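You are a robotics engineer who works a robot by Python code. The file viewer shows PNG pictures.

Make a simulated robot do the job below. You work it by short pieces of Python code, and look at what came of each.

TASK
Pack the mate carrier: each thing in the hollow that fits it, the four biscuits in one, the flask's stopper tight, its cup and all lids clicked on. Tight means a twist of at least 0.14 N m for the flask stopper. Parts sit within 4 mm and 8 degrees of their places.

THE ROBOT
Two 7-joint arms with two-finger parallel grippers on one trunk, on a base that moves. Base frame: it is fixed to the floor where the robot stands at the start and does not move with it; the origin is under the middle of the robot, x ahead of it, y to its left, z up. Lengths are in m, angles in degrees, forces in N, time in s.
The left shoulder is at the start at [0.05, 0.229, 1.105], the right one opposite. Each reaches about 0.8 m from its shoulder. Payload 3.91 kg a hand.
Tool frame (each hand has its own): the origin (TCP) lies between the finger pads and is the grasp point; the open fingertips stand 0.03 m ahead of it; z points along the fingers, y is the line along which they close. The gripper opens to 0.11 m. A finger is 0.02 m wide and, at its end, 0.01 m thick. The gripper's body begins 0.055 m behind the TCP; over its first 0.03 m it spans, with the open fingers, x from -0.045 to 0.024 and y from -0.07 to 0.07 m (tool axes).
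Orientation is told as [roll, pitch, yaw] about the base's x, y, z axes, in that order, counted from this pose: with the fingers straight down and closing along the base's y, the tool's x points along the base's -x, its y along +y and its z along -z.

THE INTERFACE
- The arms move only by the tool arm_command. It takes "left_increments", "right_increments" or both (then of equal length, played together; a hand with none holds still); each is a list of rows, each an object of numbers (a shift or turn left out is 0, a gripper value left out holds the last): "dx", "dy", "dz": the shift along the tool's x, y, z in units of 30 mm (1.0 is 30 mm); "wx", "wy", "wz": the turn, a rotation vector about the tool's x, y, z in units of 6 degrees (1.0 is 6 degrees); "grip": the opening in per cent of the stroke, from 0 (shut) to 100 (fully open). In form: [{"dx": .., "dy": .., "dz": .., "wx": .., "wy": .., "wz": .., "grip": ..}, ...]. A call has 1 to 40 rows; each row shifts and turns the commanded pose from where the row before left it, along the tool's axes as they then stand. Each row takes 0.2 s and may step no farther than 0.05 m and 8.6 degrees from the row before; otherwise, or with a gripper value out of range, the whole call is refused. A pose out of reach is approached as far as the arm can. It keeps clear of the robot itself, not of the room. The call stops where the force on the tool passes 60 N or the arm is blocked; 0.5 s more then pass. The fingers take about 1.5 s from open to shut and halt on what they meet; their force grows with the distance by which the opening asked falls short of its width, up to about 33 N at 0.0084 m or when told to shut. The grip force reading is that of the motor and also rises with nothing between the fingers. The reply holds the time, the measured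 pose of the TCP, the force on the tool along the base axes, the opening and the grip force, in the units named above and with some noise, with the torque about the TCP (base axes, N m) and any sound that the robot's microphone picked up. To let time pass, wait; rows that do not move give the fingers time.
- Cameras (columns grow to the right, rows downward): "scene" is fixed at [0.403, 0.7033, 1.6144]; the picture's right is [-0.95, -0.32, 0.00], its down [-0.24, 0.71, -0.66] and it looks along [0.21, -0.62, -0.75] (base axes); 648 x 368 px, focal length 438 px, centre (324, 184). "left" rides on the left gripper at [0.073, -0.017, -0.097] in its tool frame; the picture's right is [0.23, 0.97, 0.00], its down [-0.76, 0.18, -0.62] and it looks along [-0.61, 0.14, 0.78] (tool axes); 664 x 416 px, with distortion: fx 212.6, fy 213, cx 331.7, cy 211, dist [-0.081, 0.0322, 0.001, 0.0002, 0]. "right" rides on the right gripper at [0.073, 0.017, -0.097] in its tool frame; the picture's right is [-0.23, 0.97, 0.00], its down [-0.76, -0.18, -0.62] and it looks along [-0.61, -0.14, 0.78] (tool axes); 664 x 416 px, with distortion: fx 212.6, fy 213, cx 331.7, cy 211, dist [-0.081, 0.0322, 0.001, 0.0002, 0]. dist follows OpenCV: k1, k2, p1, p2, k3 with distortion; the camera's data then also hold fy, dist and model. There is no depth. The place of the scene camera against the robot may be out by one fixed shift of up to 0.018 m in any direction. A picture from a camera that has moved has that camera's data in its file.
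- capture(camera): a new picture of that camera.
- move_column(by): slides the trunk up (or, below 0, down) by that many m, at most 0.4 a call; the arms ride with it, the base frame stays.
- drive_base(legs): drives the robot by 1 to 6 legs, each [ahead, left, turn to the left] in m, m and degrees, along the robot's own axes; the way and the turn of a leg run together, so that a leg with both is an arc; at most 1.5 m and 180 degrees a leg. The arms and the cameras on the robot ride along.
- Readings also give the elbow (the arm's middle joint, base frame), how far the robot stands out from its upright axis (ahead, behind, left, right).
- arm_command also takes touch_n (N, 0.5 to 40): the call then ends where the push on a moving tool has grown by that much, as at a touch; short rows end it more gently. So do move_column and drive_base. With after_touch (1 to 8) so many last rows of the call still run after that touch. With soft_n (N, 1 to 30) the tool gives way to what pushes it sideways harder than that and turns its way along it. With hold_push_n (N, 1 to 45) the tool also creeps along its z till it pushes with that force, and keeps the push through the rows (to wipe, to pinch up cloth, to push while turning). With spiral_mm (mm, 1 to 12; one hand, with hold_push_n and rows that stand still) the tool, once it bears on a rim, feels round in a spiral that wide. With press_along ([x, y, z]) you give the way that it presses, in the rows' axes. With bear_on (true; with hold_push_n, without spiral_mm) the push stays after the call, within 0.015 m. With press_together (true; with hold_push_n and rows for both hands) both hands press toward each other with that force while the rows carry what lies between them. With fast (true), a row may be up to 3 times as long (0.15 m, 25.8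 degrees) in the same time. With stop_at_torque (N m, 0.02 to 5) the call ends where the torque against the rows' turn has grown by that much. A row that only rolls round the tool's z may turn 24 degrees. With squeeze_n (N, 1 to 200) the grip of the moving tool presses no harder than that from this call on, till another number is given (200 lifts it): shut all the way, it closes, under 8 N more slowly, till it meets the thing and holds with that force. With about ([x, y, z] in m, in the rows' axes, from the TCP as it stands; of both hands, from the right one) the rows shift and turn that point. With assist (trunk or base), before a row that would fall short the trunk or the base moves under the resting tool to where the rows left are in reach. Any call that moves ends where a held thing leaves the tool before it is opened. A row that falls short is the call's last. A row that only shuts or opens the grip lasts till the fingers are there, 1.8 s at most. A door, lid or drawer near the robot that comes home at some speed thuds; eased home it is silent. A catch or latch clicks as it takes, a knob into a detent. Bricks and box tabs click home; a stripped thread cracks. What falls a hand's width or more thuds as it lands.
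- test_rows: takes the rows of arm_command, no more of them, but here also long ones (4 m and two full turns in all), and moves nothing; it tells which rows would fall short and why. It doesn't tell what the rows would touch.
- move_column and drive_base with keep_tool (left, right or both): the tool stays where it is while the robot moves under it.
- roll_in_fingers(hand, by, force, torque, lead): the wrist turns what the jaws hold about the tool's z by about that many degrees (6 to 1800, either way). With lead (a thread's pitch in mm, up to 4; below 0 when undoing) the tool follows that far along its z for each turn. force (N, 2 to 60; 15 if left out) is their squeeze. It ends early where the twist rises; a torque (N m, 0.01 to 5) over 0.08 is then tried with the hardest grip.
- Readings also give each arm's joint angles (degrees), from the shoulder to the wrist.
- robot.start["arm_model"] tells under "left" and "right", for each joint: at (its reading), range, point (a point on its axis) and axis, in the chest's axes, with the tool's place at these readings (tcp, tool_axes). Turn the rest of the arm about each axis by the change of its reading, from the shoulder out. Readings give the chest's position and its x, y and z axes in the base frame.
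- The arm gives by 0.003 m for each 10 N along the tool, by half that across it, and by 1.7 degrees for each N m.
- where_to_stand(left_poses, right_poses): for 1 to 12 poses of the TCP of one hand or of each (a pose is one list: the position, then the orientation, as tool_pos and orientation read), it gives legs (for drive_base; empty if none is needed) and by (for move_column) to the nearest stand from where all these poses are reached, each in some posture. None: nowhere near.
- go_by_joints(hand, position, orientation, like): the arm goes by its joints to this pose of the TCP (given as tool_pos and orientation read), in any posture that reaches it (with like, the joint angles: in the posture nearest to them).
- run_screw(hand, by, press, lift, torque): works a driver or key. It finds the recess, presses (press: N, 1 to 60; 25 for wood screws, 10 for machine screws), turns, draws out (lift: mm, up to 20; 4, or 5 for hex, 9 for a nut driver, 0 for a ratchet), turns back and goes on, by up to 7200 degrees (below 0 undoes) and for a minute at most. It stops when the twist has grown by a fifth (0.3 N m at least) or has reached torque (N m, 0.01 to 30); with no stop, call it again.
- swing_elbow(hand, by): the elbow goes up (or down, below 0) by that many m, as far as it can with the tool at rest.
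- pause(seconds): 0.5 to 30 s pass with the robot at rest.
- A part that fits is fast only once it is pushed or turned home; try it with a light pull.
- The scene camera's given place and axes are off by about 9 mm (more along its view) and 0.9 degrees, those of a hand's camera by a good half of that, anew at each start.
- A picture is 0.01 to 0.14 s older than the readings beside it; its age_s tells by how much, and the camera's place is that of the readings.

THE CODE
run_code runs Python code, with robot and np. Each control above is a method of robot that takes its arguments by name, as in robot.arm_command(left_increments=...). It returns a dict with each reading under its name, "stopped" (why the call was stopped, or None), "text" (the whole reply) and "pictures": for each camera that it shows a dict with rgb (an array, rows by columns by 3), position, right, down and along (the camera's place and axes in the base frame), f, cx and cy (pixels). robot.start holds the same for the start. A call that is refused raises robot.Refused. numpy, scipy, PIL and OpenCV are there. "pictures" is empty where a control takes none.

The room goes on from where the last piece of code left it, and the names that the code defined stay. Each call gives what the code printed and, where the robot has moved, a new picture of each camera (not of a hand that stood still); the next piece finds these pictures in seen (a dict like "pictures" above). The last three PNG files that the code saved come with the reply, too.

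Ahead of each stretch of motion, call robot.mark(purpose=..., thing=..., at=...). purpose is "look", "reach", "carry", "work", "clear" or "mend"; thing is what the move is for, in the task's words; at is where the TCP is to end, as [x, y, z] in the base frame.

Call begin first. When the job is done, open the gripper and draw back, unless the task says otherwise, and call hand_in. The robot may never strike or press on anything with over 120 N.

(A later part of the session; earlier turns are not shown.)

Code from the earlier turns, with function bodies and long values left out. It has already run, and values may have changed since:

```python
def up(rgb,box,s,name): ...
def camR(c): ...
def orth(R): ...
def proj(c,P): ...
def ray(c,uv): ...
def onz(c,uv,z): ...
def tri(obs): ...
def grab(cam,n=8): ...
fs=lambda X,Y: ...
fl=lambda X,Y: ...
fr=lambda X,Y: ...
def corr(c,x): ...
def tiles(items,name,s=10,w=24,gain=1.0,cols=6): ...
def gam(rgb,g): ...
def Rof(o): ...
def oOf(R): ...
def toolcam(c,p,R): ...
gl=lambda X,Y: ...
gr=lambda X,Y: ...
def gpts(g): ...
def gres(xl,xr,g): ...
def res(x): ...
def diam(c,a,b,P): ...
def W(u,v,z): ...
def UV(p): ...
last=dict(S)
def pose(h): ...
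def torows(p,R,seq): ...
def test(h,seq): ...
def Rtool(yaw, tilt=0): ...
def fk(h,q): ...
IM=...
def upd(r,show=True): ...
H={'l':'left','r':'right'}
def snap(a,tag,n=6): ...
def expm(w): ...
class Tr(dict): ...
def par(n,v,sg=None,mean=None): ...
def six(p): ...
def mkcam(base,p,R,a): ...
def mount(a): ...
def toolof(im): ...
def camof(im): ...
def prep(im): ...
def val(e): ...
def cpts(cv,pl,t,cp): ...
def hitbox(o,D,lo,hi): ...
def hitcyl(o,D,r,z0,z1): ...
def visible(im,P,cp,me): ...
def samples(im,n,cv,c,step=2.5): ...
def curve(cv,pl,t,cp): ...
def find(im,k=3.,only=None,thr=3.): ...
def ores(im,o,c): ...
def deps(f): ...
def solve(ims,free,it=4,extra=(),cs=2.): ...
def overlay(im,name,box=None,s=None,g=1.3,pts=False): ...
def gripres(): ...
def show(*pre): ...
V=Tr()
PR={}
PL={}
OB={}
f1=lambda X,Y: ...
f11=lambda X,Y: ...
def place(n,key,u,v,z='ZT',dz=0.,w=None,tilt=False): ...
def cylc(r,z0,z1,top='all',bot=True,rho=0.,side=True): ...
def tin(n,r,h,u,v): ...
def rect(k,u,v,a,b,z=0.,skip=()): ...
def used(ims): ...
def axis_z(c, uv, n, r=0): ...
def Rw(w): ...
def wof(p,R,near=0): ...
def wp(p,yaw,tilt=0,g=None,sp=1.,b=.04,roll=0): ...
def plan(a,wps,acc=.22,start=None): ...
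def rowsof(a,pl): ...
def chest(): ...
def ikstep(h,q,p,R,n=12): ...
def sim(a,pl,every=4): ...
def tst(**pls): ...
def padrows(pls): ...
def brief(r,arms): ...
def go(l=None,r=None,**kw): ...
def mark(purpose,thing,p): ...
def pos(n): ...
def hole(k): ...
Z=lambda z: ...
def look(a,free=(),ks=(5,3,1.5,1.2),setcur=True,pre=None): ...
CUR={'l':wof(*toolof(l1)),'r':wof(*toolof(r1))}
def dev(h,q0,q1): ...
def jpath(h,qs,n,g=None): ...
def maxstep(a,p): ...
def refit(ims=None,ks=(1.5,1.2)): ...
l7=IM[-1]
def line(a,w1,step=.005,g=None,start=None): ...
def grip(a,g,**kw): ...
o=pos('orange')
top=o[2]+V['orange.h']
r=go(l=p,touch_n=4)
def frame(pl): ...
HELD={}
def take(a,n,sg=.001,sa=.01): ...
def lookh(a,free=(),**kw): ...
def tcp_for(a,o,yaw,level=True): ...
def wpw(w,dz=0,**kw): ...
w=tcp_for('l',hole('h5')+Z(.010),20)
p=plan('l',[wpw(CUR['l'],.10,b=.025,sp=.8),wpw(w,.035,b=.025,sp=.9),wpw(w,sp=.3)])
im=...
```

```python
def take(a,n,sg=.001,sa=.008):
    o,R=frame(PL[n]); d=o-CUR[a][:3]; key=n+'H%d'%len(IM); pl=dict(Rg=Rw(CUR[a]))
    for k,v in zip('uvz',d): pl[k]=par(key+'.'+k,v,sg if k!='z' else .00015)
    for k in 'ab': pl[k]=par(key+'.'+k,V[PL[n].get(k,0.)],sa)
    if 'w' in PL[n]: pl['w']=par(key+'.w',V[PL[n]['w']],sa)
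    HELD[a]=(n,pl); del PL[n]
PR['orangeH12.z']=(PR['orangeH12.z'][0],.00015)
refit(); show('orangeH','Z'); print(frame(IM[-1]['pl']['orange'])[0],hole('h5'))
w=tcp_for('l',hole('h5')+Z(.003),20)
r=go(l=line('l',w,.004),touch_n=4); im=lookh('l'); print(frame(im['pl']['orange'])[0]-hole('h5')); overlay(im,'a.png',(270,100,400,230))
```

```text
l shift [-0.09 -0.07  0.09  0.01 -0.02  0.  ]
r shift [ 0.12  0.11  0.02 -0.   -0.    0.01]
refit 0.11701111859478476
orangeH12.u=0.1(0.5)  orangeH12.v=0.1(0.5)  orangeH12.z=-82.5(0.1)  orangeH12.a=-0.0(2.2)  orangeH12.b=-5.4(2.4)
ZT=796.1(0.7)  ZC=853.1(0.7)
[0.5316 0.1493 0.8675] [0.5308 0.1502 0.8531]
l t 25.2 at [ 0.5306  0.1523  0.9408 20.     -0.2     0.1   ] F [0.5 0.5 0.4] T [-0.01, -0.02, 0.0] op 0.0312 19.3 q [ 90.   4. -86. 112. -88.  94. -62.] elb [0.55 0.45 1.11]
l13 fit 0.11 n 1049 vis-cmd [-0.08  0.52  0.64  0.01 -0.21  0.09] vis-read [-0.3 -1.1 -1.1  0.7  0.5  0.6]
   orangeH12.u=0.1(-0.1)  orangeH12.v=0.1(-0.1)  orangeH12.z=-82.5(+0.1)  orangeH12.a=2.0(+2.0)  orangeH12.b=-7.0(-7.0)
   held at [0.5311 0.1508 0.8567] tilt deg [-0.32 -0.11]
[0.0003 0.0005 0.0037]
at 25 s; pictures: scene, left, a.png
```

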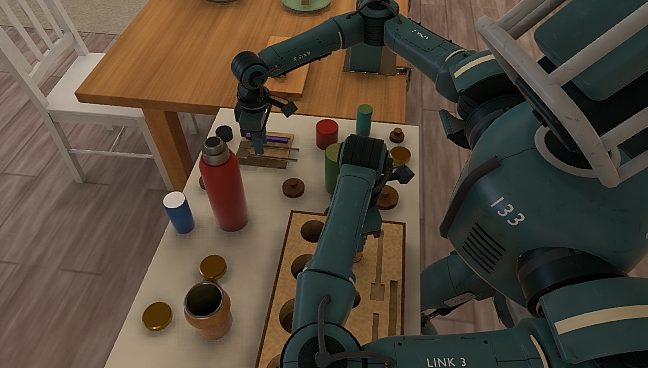

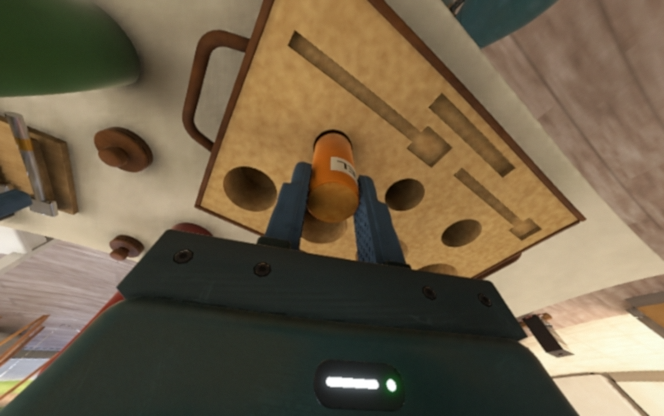

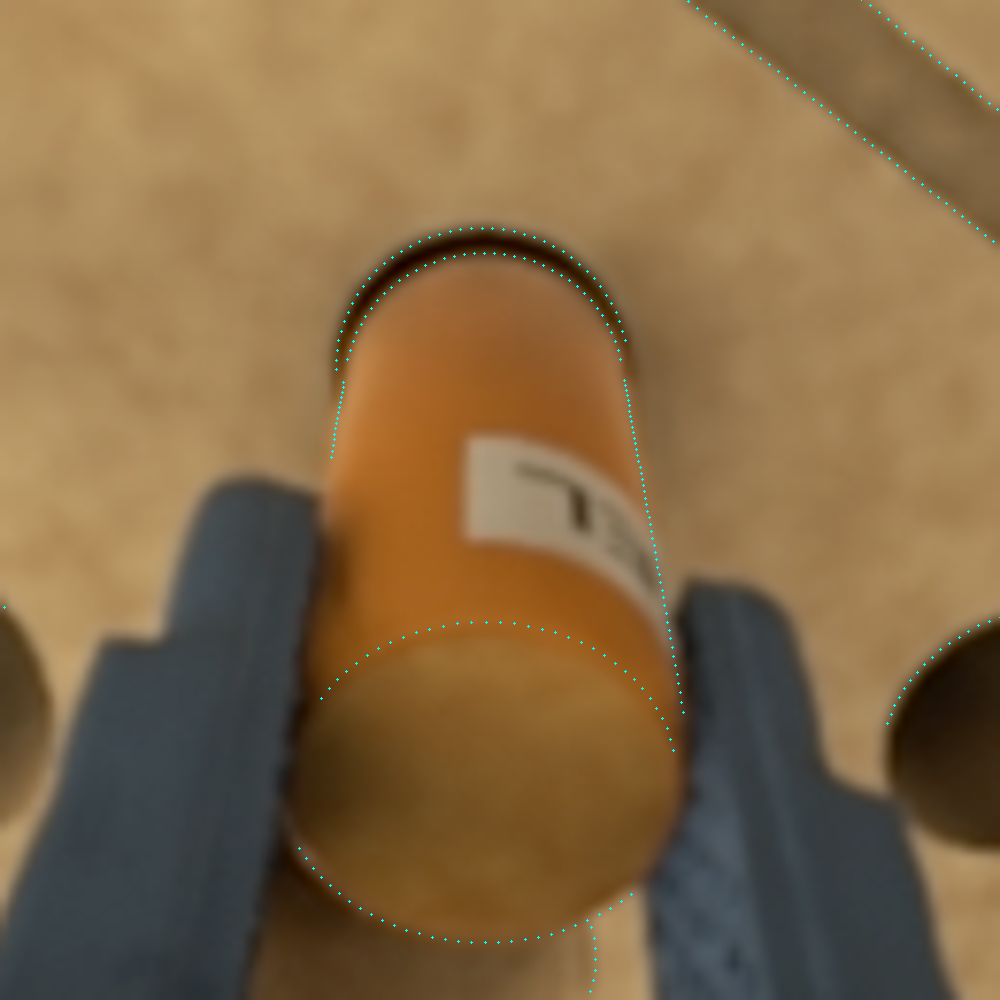

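```python
def insert(a,k,yaw,depth=.052,tn=5,slow=.004):
    w=tcp_for(a,hole(k),yaw); zz=lambda d:w+np.r_[0,0,d,0,0,0]
    p=line(a,zz(.002),.004); p+=line(a,zz(-slow),.002,start=p[-1][0]); p+=line(a,zz(-depth+.008),.005,start=p[-1][0]); p+=line(a,zz(-depth),.002,start=p[-1][0])
    r=go(**{a:p},touch_n=tn); print('depth by reading',w[2]-last[H[a]+'_tool_pos'][2]); return r
r=insert('l','h5',20); im=lookh('l'); print(frame(im['pl']['orange'])[0]-hole('h5')); overlay(im,'a.png',(240,90,440,250))
```

```text
l t 28.7 at [ 0.5298  0.1498  0.8888 20.      0.1    -0.1   ] F [ 0.1 -0.4  0.7] T [0.02, 0.0, -0.01] op 0.0312 18.6 q [ 86.   4. -92. 111. -94.  90. -62.] elb [0.55 0.45 1.08]
  stopped: stopped in row 15 (left hand): the force on the tool changed by as much as was asked; the commanded pose now lies on the row's line, as far along as the tool got {'stopped in row 15 (left hand)': "the force on the tool changed by as much as was asked; the commanded pose now lies on the row's line, as far along as the tool got"}
depth by reading 0.04676511513111903
l14 fit 0.11 n 944 vis-cmd [ 0.28  0.09 -0.37  0.03  0.19 -0.08] vis-read [-0.7 -0.  -0.9  0.6  3.  -0.3]
   orangeH12.u=-0.6(-0.8)  orangeH12.v=-0.5(-0.6)  orangeH12.z=-82.6(-0.1)  orangeH12.a=-9.3(-9.3)  orangeH12.b=-0.8(-0.8)
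   held at [0.5286 0.1493 0.8058] tilt deg [0.57 0.6 ]
[-0.0022 -0.001  -0.0472]
at 29 s; pictures: scene, left, a.png
```

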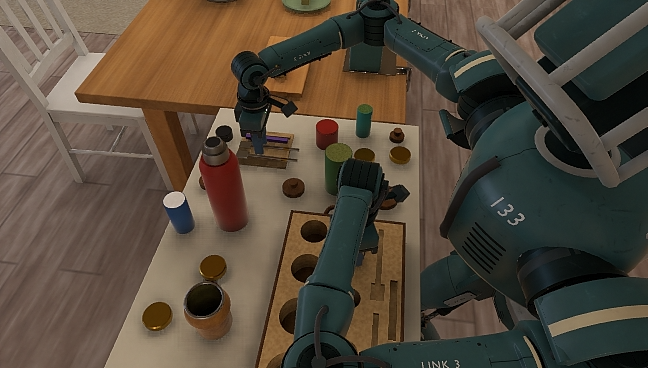

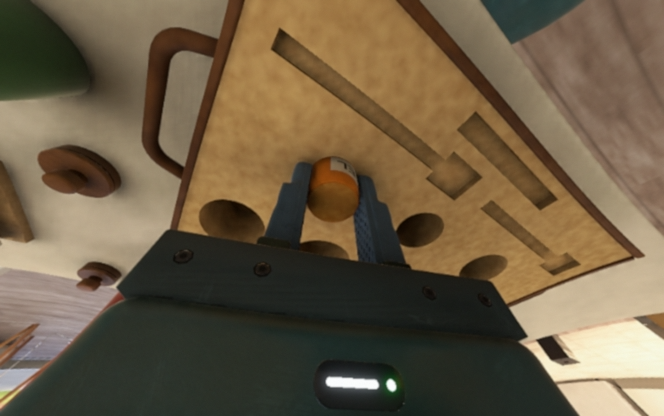

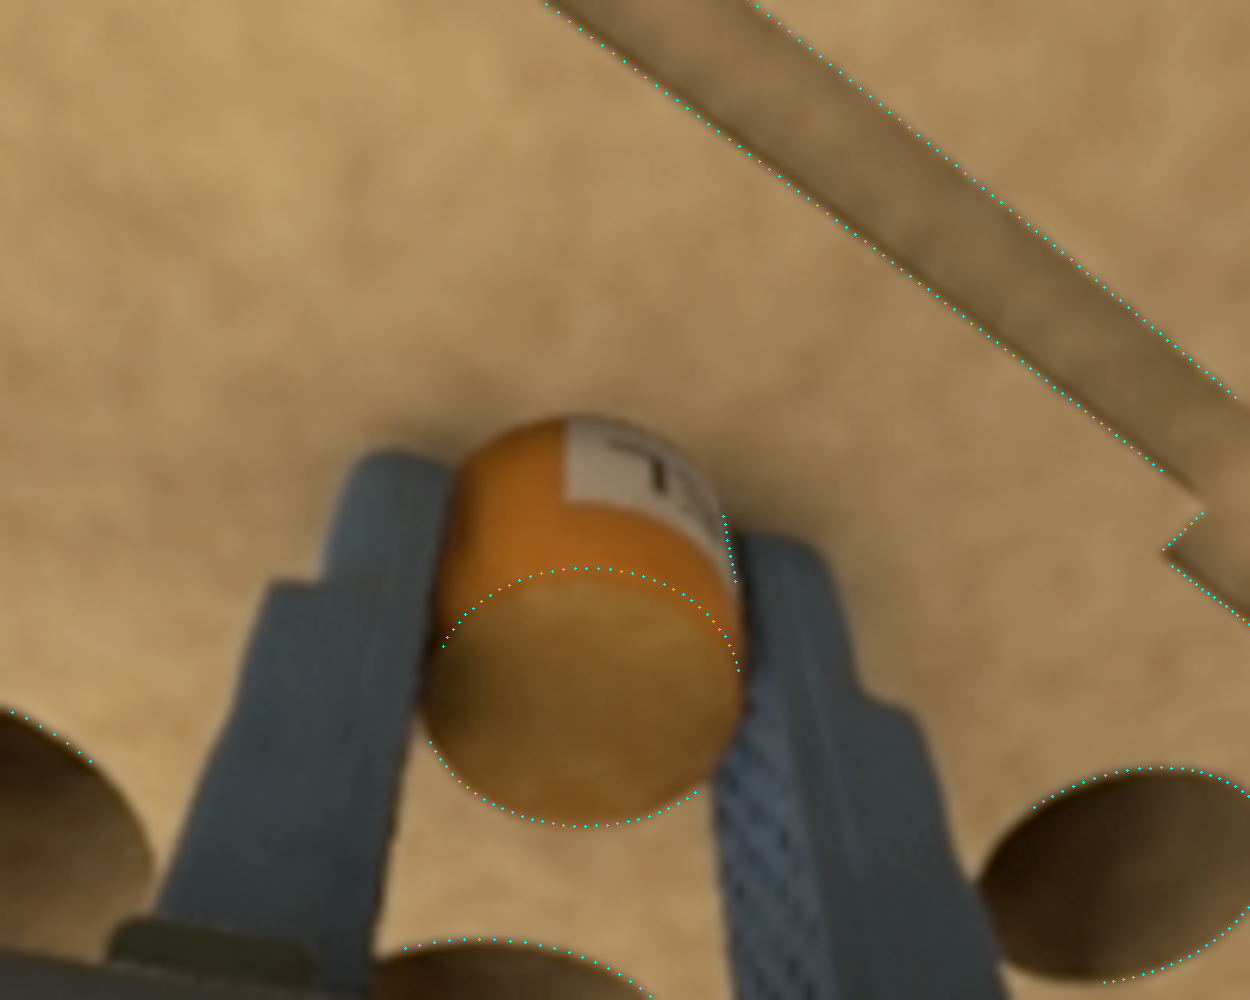

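```python
def refit(ims=None,ks=(1.5,1.2)):
    ims=ims or [im for im in IM if not im.get('bad')]
    cur={a:[i for i in IM if i['cam']==a][-1] for a in 'lr'}; old={a:wof(*toolof(cur[a]),CUR[a][3]) for a in 'lr'}
    for k in ks:
        for im in ims:
            find(im,k); im['obs']=[o for o in im['obs'] if 'im' not in im['pl'][o[0]]]
        e=solve(ims,used(ims),2,[gripres])
    for a in 'lr':
        d=wof(*toolof(cur[a]),CUR[a][3])-old[a]; CUR[a]=CUR[a]+d; print(a,'shift',(d*[1e3,1e3,1e3,1,1,1]).round(2))
    print('refit',e)
def put(a,k,dz=-.0478):
    n,pl=HELD.pop(a); h=hole(k); key=n+'C'; place(n,key,h[0],h[1],'ZC',par(key+'.dz',dz,.0007))
    PR[key+'.u']=(h[0],.001); PR[key+'.v']=(h[1],.001); return [key+'.u',key+'.v',key+'.dz']
def fr(n): return [PL[n][k] for k in 'uvw' if k in PL[n]]
refit(); show('Z','l.m','g8')
o=pos('gourd'); mark('clear','orange peel tin',CUR['l'][:3]+Z(.06))
grip('l',.056); put('l','h5')
p=plan('l',[wpw(CUR['l'],.03,sp=.25,b=0),wpw(CUR['l'],.075,b=.025,sp=.7),wp([o[0],o[1],.965],20,g=.11,b=.02),wp([o[0],o[1],.934],20,sp=.4)])
if tst(l=p):
    mark('reach','gourd',o+Z(.089)); go(l=p); im=look('l',free=fr('gourd')); overlay(im,'a.png')
```

```text
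l shift [ 0.02  0.18  0.17 -0.01 -0.06  0.02]
r shift [-0.07  0.16  0.12  0.   -0.   -0.01]
refit 0.1071521093611251
ZT=798.0(1.3)  ZC=854.9(1.3)
l.m0=-1.1(0.2)  l.m1=-0.3(0.6)  l.m2=0.2(1.1)  l.m3=-2.1(0.7)  l.m4=2.3(0.8)  l.m5=-11.0(0.8)
g8=29.8(0.9)
l t 29.4 at [ 0.5297  0.1498  0.8888 20.      0.1    -0.1   ] F [-0.2  0.4 -0.5] T [0.0, 0.0, 0.0] op 0.056 0.1 q [ 86.   4. -92. 111. -94.  90. -62.] elb [0.55 0.45 1.08]
  stopped: None {'left_mean force': [-0.1, 0.05, 0.08], 'right_mean force': [0.05, 0.06, -0.19]}
test: [16] every row is in reach
l t 33.0 at [ 0.7761  0.2958  0.9342 20.      0.     -0.1   ] F [ 0.5 -0.2 -0.6] T [0.0, -0.02, 0.03] op 0.1099 0.0 q [  90.   11.  -86.   63.  -92.   94. -117.] elb [0.54 0.48 1.11]
l15 fit 0.30 n 556 vis-cmd [ 1.14 -0.93  0.05 -0.05  0.11 -0.19] vis-read [-0.5 -0.8 -0.6  0.9  0.  -0.2]
   gourd.u=773.9(-2.1)  gourd.v=295.3(+3.3)
at 33 s; pictures: scene, left, a.png
```

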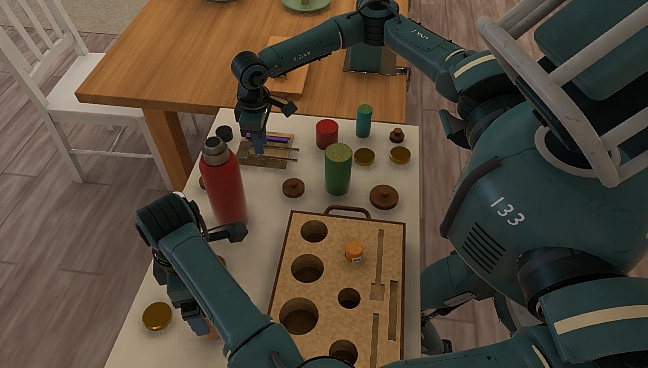

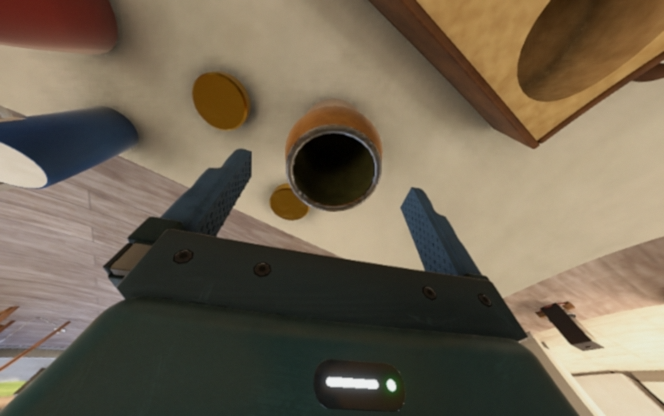

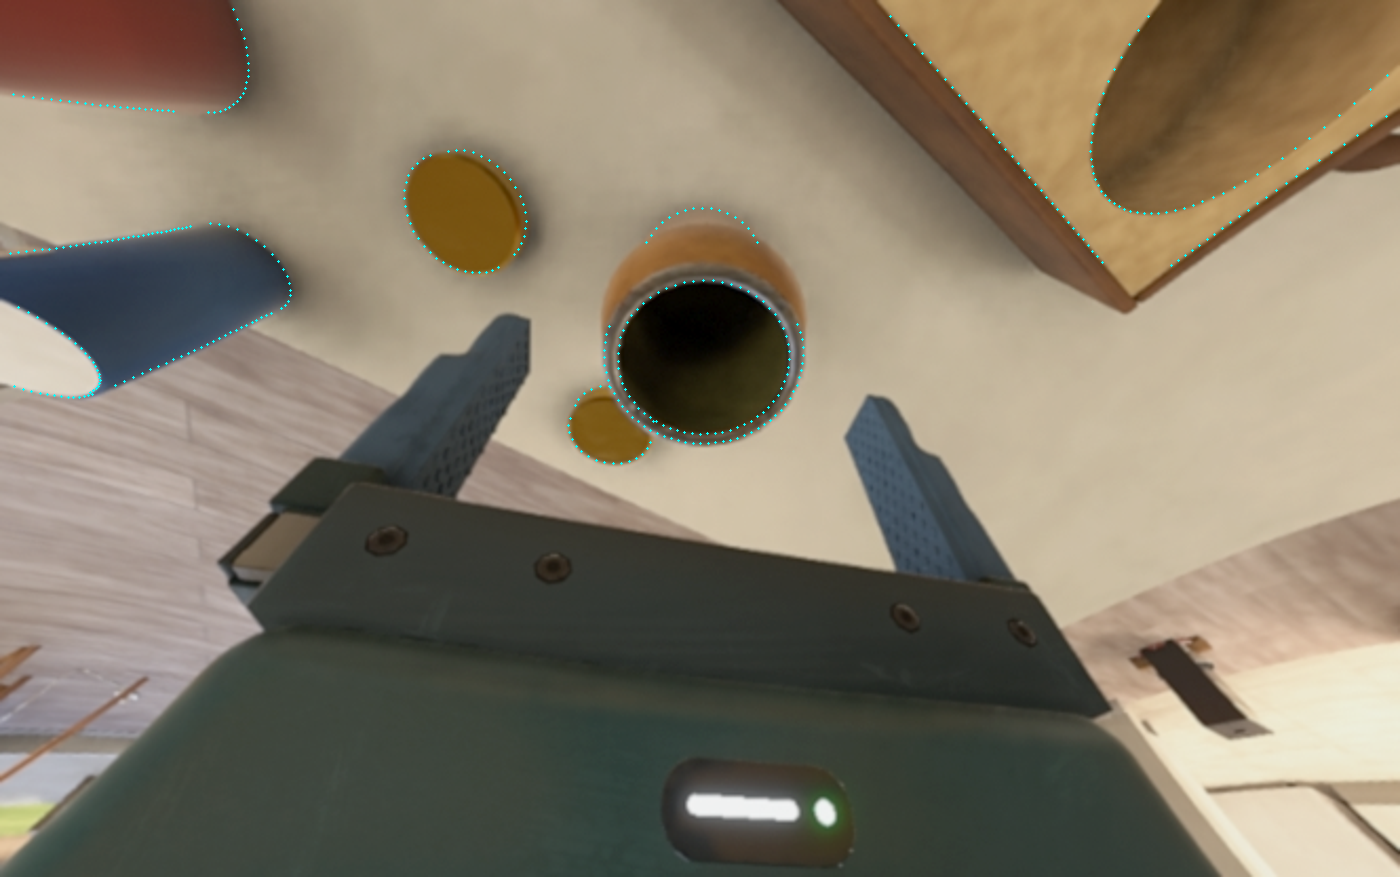

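```python
par('gourd.h3',.095,.004)
OB['gourd']['curves']=cylc('gourd.r',0.,.04,top=None)+[('c','gourd.r2','gourd.h2','far',0.),('c','gourd.r3','gourd.h3','all',0.)]
refit(ks=(2.5,1.5,1.2)); show('gourd','Z')
o=pos('gourd')
r=go(l=line('l',np.r_[o+Z(.088),20,0,0]),touch_n=4)
im=look('l'); overlay(im,'a.png'); print(pos('gourd')-CUR['l'][:3])
if not r['stopped'] and np.linalg.norm((pos('gourd')-CUR['l'][:3])[:2])<.002:
    grip('l',0,squeeze_n=20); im=look('l'); overlay(im,'b.png',(220,80,460,270))
```

```text
l shift [-0.08  0.43 -0.   -0.03 -0.02  0.07]
r shift [ 0.1  -0.15  0.15 -0.01  0.02 -0.02]
refit 0.11058622096052872
gourd.r=31.8(0.1)  gourd.h1=50.0(0.0)  gourd.r2=33.9(0.1)  gourd.h2=96.8(0.3)  gourd.r3=29.1(0.1)  gourd.u=774.0(0.6)  gourd.v=295.8(0.5)  gourd.h3=97.2(0.2)
ZT=798.2(1.3)  ZC=855.0(1.2)
l t 35.5 at [ 0.7726  0.2973  0.8855 20.      0.1    -0.1   ] F [-0.5  0.8 -0.4] T [0.0, 0.04, 0.0] op 0.1099 0.1 q [  86.   11.  -88.   64.  -94.   89. -117.] elb [0.54 0.49 1.08]
l16 fit 0.30 n 369 vis-cmd [ 0.07  1.91 -0.52 -0.08  0.03 -0.17] vis-read [ 0.8  0.2  0.3  2.2 -2.7 -1.2]
[-0.0001 -0.0019 -0.0875]
l t 37.0 at [ 0.7729  0.2988  0.8869 20.     -0.1    -0.    ] F [-0.2  0.2 -0.6] T [-0.02, -0.02, -0.02] op 0.078 19.1 q [  86.   12.  -88.   65.  -94.   89. -117.] elb [0.54 0.49 1.08]
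  stopped: None {'left_mean force': [0.09, 0.01, -0.04], 'right_mean force': [-0.04, 0.03, 0.05]}
l17 fit 0.30 n 345 vis-cmd [-0.34 -0.51  0.1   0.07 -0.08  0.  ] vis-read [ 0.5 -0.4 -1.2  2.8  2.4  1.3]
at 37 s; pictures: scene, left, a.png, b.png
```

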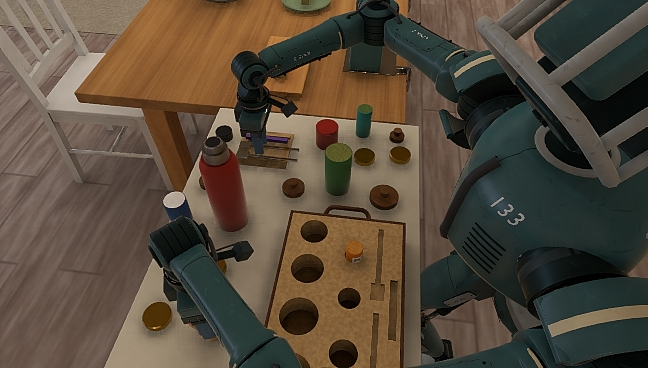

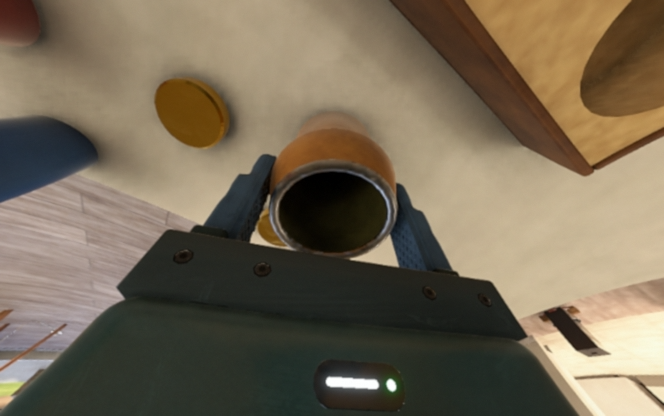

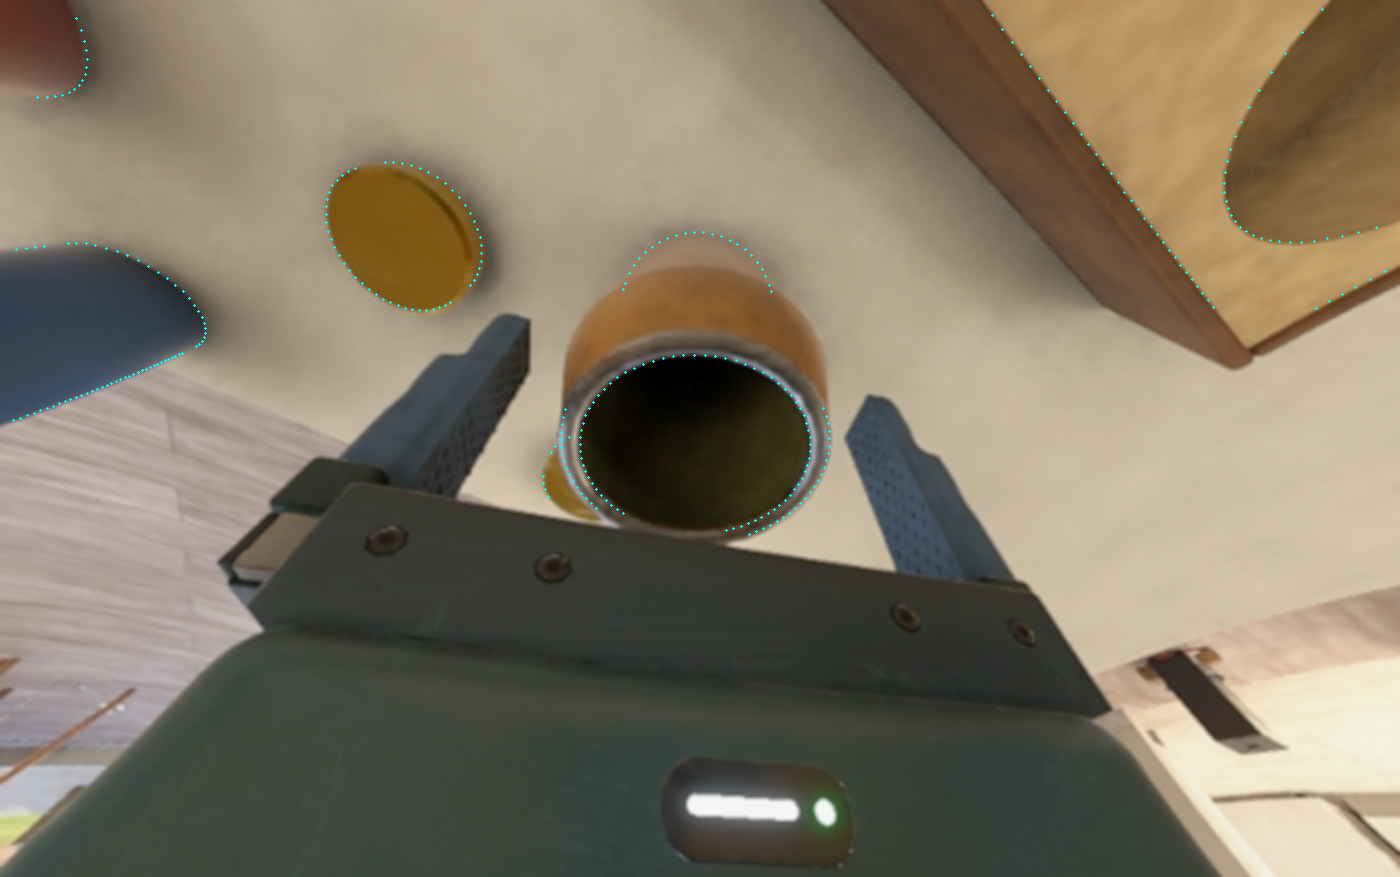

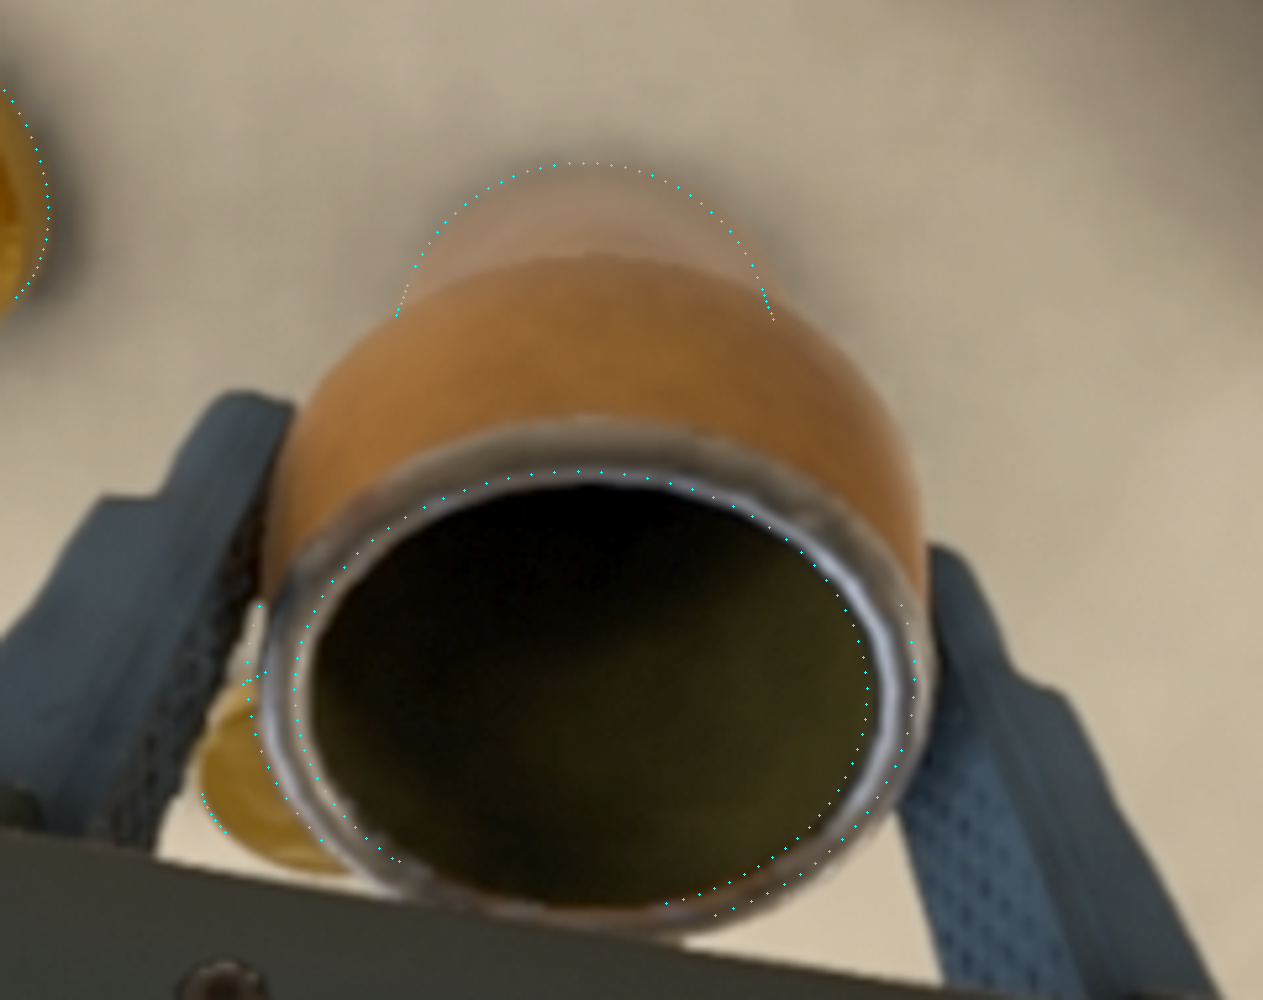

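```python
IM[-1]['bad']=True
CUR['l']=wof(*toolof(IM[-2]),20)
def take(a,n,sg=.001,sa=.008,centre=True):
    o,R=frame(PL[n]); d=o-CUR[a][:3]; key=n+'H%d'%len(IM); pl=dict(Rg=Rw(CUR[a]))
    if centre: y=pl['Rg'][:,1]; d=d-y*(y@d)
    for k,v in zip('uvz',d): pl[k]=par(key+'.'+k,v,sg if k!='z' else .00015)
    for k in 'ab': pl[k]=par(key+'.'+k,V[PL[n].get(k,0.)],sa)
    if 'w' in PL[n]: pl['w']=par(key+'.w',V[PL[n]['w']],sa)
    HELD[a]=(n,pl); del PL[n]
take('l','gourd',sa=.015)
w=tcp_for('l',hole('h3')+Z(.006),20)
p=plan('l',[wpw(CUR['l'],.095,b=.02,sp=.7),wpw(w,.03,b=.02,sp=.7),wpw(w,sp=.25)])
if tst(l=p):
    mark('carry','gourd',w[:3]-Z(.054)); go(l=p); im=lookh('l'); overlay(im,'a.png'); print(frame(im['pl']['gourd'])[0]-hole('h3')); overlay(im,'b.png',(240,80,440,270))
```

```text
test: [14] every row is in reach
l t 40.3 at [ 0.6141  0.2844  0.9505 20.     -0.1    -0.    ] F [-0.8 -0.3 -1. ] T [-0.02, 0.03, 0.03] op 0.0779 18.7 q [ 90.  26. -83. 109. -88.  96. -87.] elb [0.51 0.56 1.11]
l18 fit 0.13 n 890 vis-cmd [-0.88 -1.79  1.46 -0.02 -0.16  0.15] vis-read [-0.  -0.5 -0.6 -0.   0.2  0.6]
   gourdH18.u=-1.7(-0.9)  gourdH18.v=0.0(+0.0)  gourdH18.z=-87.1(+0.4)  gourdH18.a=0.7(+0.7)  gourdH18.b=16.6(+16.6)
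   held at [0.6134 0.2834 0.8628] tilt deg [0.75 0.05]
[-0.0015 -0.0019  0.0078]
at 40 s; pictures: scene, left, a.png, b.png
```

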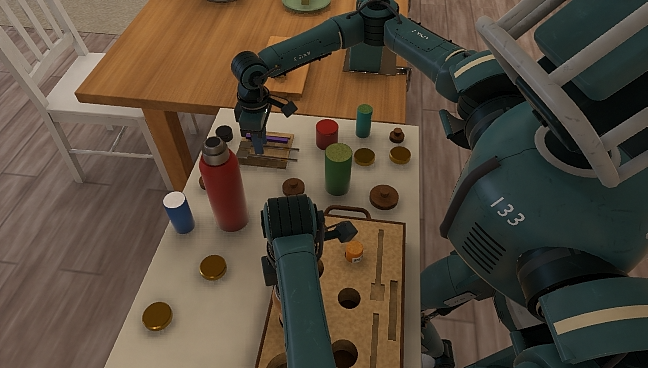

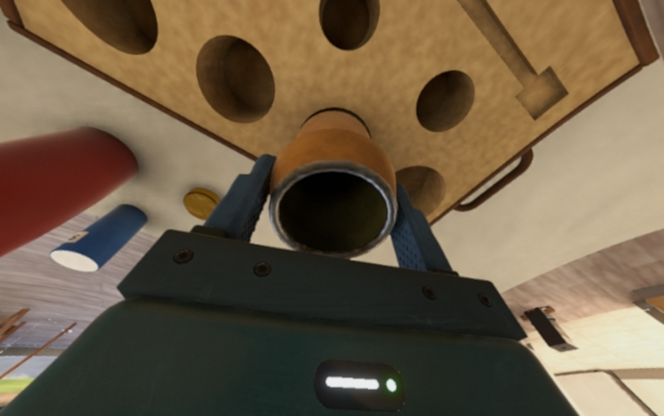

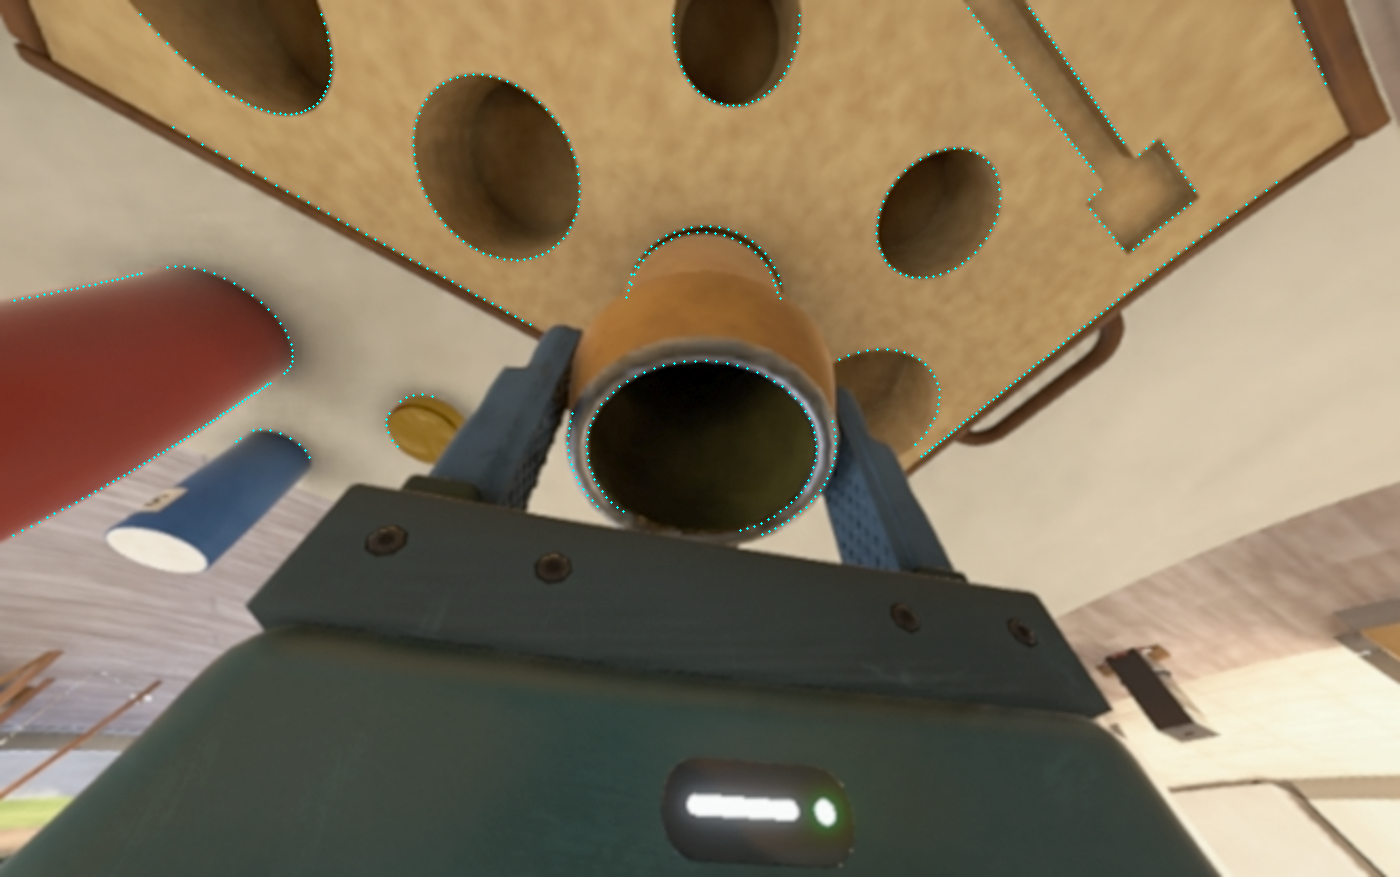

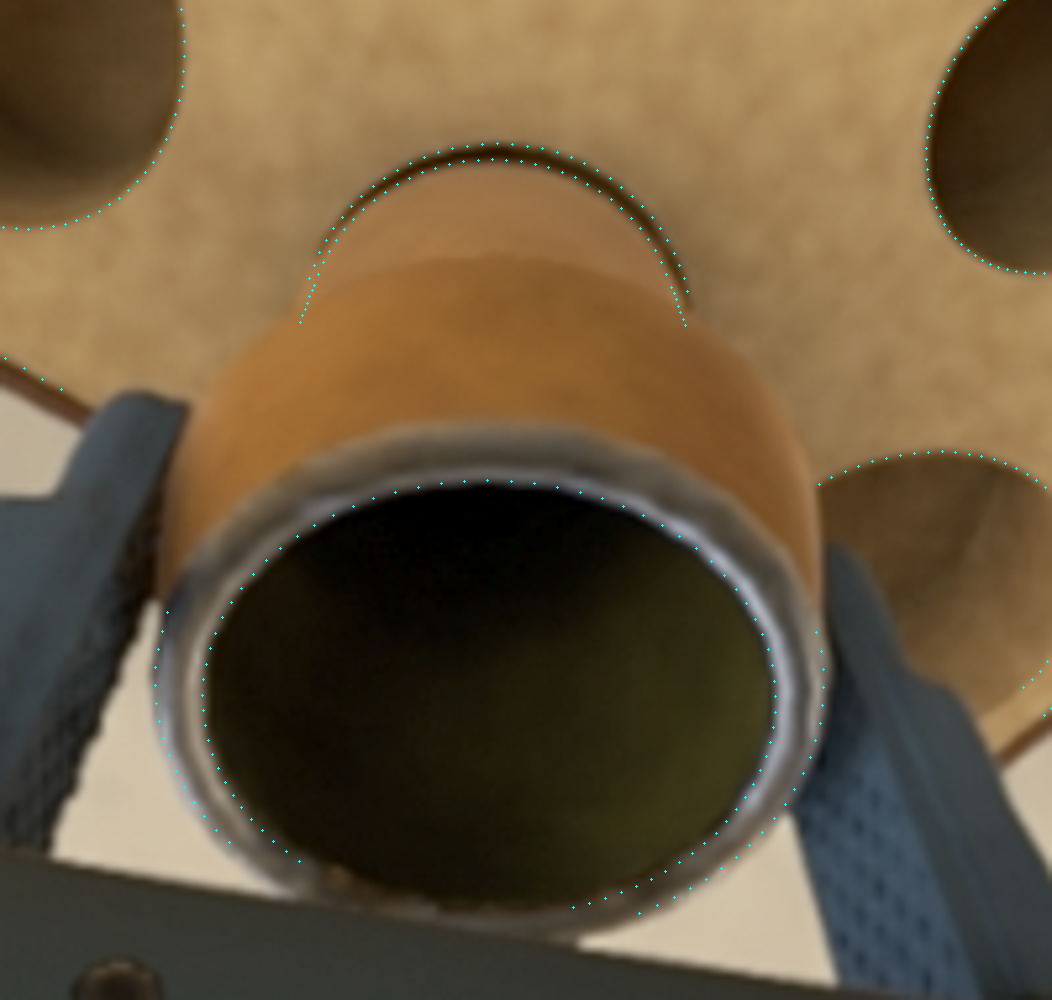

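```python
PR['gourdH18.b']=(.007,.002); V['gourd.r']=.0324
def off(a,k): im=IM[-1]; d=frame(im['pl'][HELD[a][0]])[0]-(hole(k) if isinstance(k,str) else k); print('   off mm',(d*1e3).round(2)); return d
im=IM[-1]; find(im,1.5); solve([im],['gourdH18.'+k for k in 'uvab']); show('gourdH'); off('l','h3')
r=go(l=line('l',tcp_for('l',hole('h3')+Z(.003),20),.003),touch_n=4); im=lookh('l'); d=off('l','h3')
if not r['stopped'] and np.linalg.norm(d[:2])<.002:
    r=insert('l','h3',20); im=lookh('l'); off('l','h3')
overlay(im,'a.png',(220,80,460,270))
```

```text
gourdH18.u=-1.0(0.1)  gourdH18.v=0.3(0.1)  gourdH18.z=-87.1(0.1)  gourdH18.a=2.7(1.1)  gourdH18.b=9.2(0.8)
   off mm [-0.77 -1.66  7.81]
l t 41.0 at [ 0.614   0.2865  0.9452 20.     -0.1    -0.    ] F [-0.5 -0.  -1.4] T [0.01, -0.01, -0.02] op 0.0779 18.5 q [ 89.  27. -84. 109. -89.  96. -87.] elb [0.51 0.56 1.1 ]
l19 fit 0.13 n 883 vis-cmd [-0.65  0.51 -0.31 -0.    0.31 -0.19] vis-read [ 0.2  0.3 -0.2  1.5 -0.2  0.4]
   gourdH18.u=-0.5(+0.2)  gourdH18.v=-0.5(-0.5)  gourdH18.z=-87.0(+0.5)  gourdH18.a=-4.5(-4.5)  gourdH18.b=5.1(-1.9)
   held at [0.6142 0.2852 0.8579] tilt deg [0.12 0.35]
   off mm [-0.79 -0.16  2.85]
l t 44.8 at [ 0.6148  0.2869  0.8932 20.     -0.6     0.1   ] F [-0.2 -0.4  0.2] T [0.0, 0.0, 0.01] op 0.0779 19.2 q [ 84.  27. -88. 110. -95.  91. -88.] elb [0.5  0.57 1.08]
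  stopped: stopped in row 16 (left hand): the force on the tool changed by as much as was asked; the commanded pose now lies on the row's line, as far along as the tool got {'stopped in row 16 (left hand)': "the force on the tool changed by as much as was asked; the commanded pose now lies on the row's line, as far along as the tool got"}
depth by reading 0.048780237214550715
l20 fit 0.18 n 705 vis-cmd [ 0.73 -1.94  0.57 -0.04 -0.05  0.06] vis-read [-0.1 -0.7 -0.3  0.4 -0.9 -0.6]
   gourdH18.u=-0.7(+0.1)  gourdH18.v=-0.7(-0.7)  gourdH18.z=-87.1(+0.4)  gourdH18.a=-7.9(-7.9)  gourdH18.b=9.3(+2.3)
   held at [0.616  0.2842 0.8067] tilt deg [-0.23  0.53]
   off mm [  1.07  -1.12 -48.35]
at 45 s; pictures: scene, left, a.png
```

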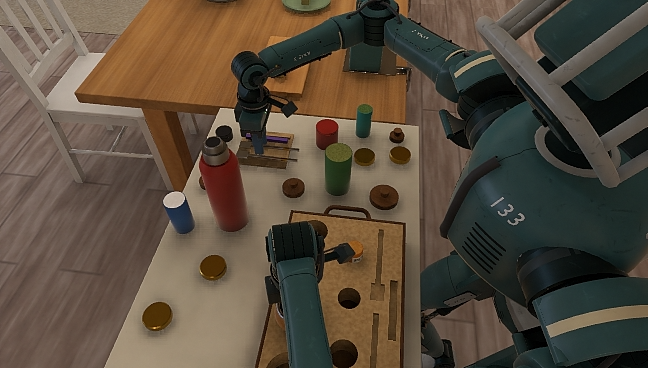

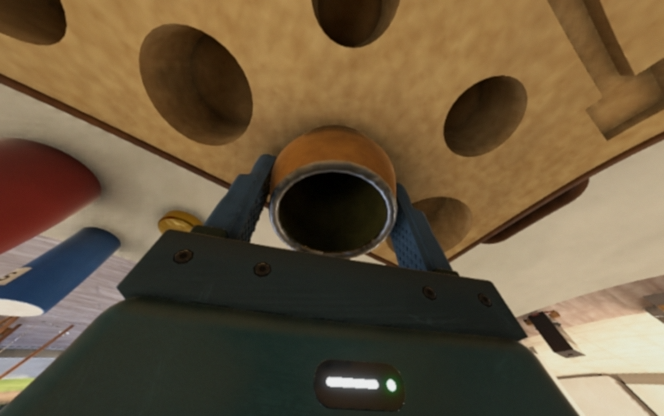

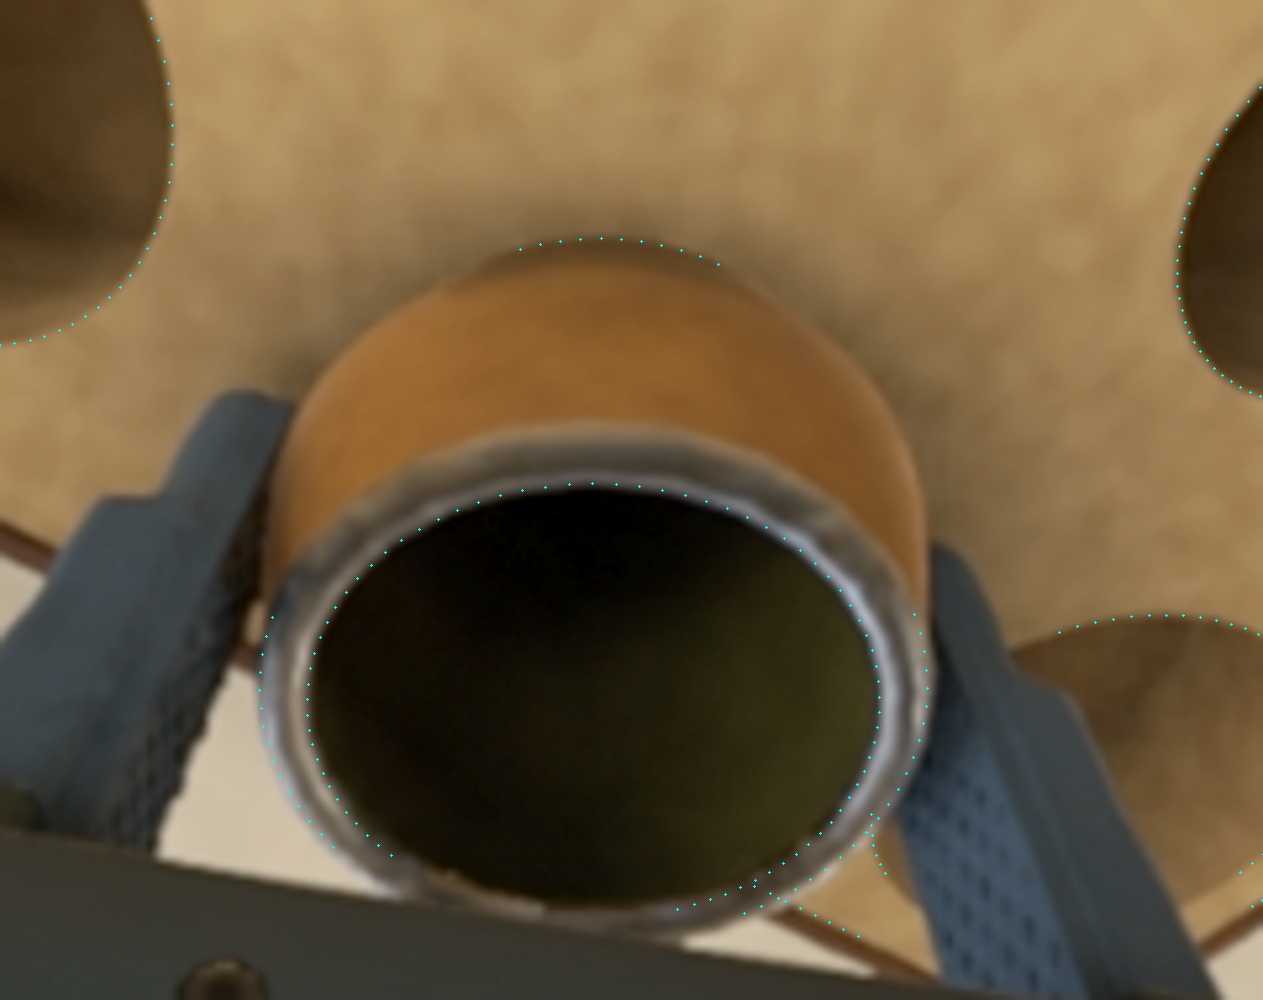

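```python
def tipw(p,yaw,tilt=0,L=.03):
    w=np.r_[p,yaw,tilt,0.]; w[:3]-=L*Rw(w)[:,2]; return w
mark('clear','gourd',CUR['l'][:3]+Z(.06))
grip('l',.105); put('l','h3')
wg=tipw(pos('bis3')+Z(.0055),0,-10)
p=plan('l',[wpw(CUR['l'],.035,sp=.25,b=0),wpw(CUR['l'],.08,b=.02,sp=.6),wpw(wg,.12,g=.076,b=.045),wpw(wg,.018,sp=.5)])
if tst(l=p):
    mark('reach','biscuit',wg); go(l=p); im=look('l',free=fr('bis3')); overlay(im,'a.png')
```

```text
l t 45.6 at [ 0.6149  0.287   0.8932 20.     -0.6     0.1   ] F [-0.3 -0.5  0. ] T [-0.04, 0.01, -0.07] op 0.105 0.0 q [ 84.  27. -88. 110. -95.  91. -88.] elb [0.5  0.57 1.08]
  stopped: None {'left_mean force': [0.05, -0.06, -0.04], 'right_mean force': [-0.1, 0.24, -0.03]}
test: [17] every row is in reach
l t 49.5 at [ 0.8039  0.187   0.8499  0.2    -9.8     0.1   ] F [-0.3  1.1  0.9] T [0.05, 0.0, -0.03] op 0.0758 0.0 q [  83.   -6.  -91.   50. -102.   78. -132.] elb [0.55 0.39 1.07]
l21 fit 0.20 n 149 vis-cmd [-0.02  1.87 -2.6   0.19  0.24  0.04] vis-read [ 0.3  0.3 -1.8  0.3  0.6  0.1]
   bis3.u=808.6(+0.9)  bis3.v=184.9(-0.9)
at 49 s; pictures: scene, left, a.png
```

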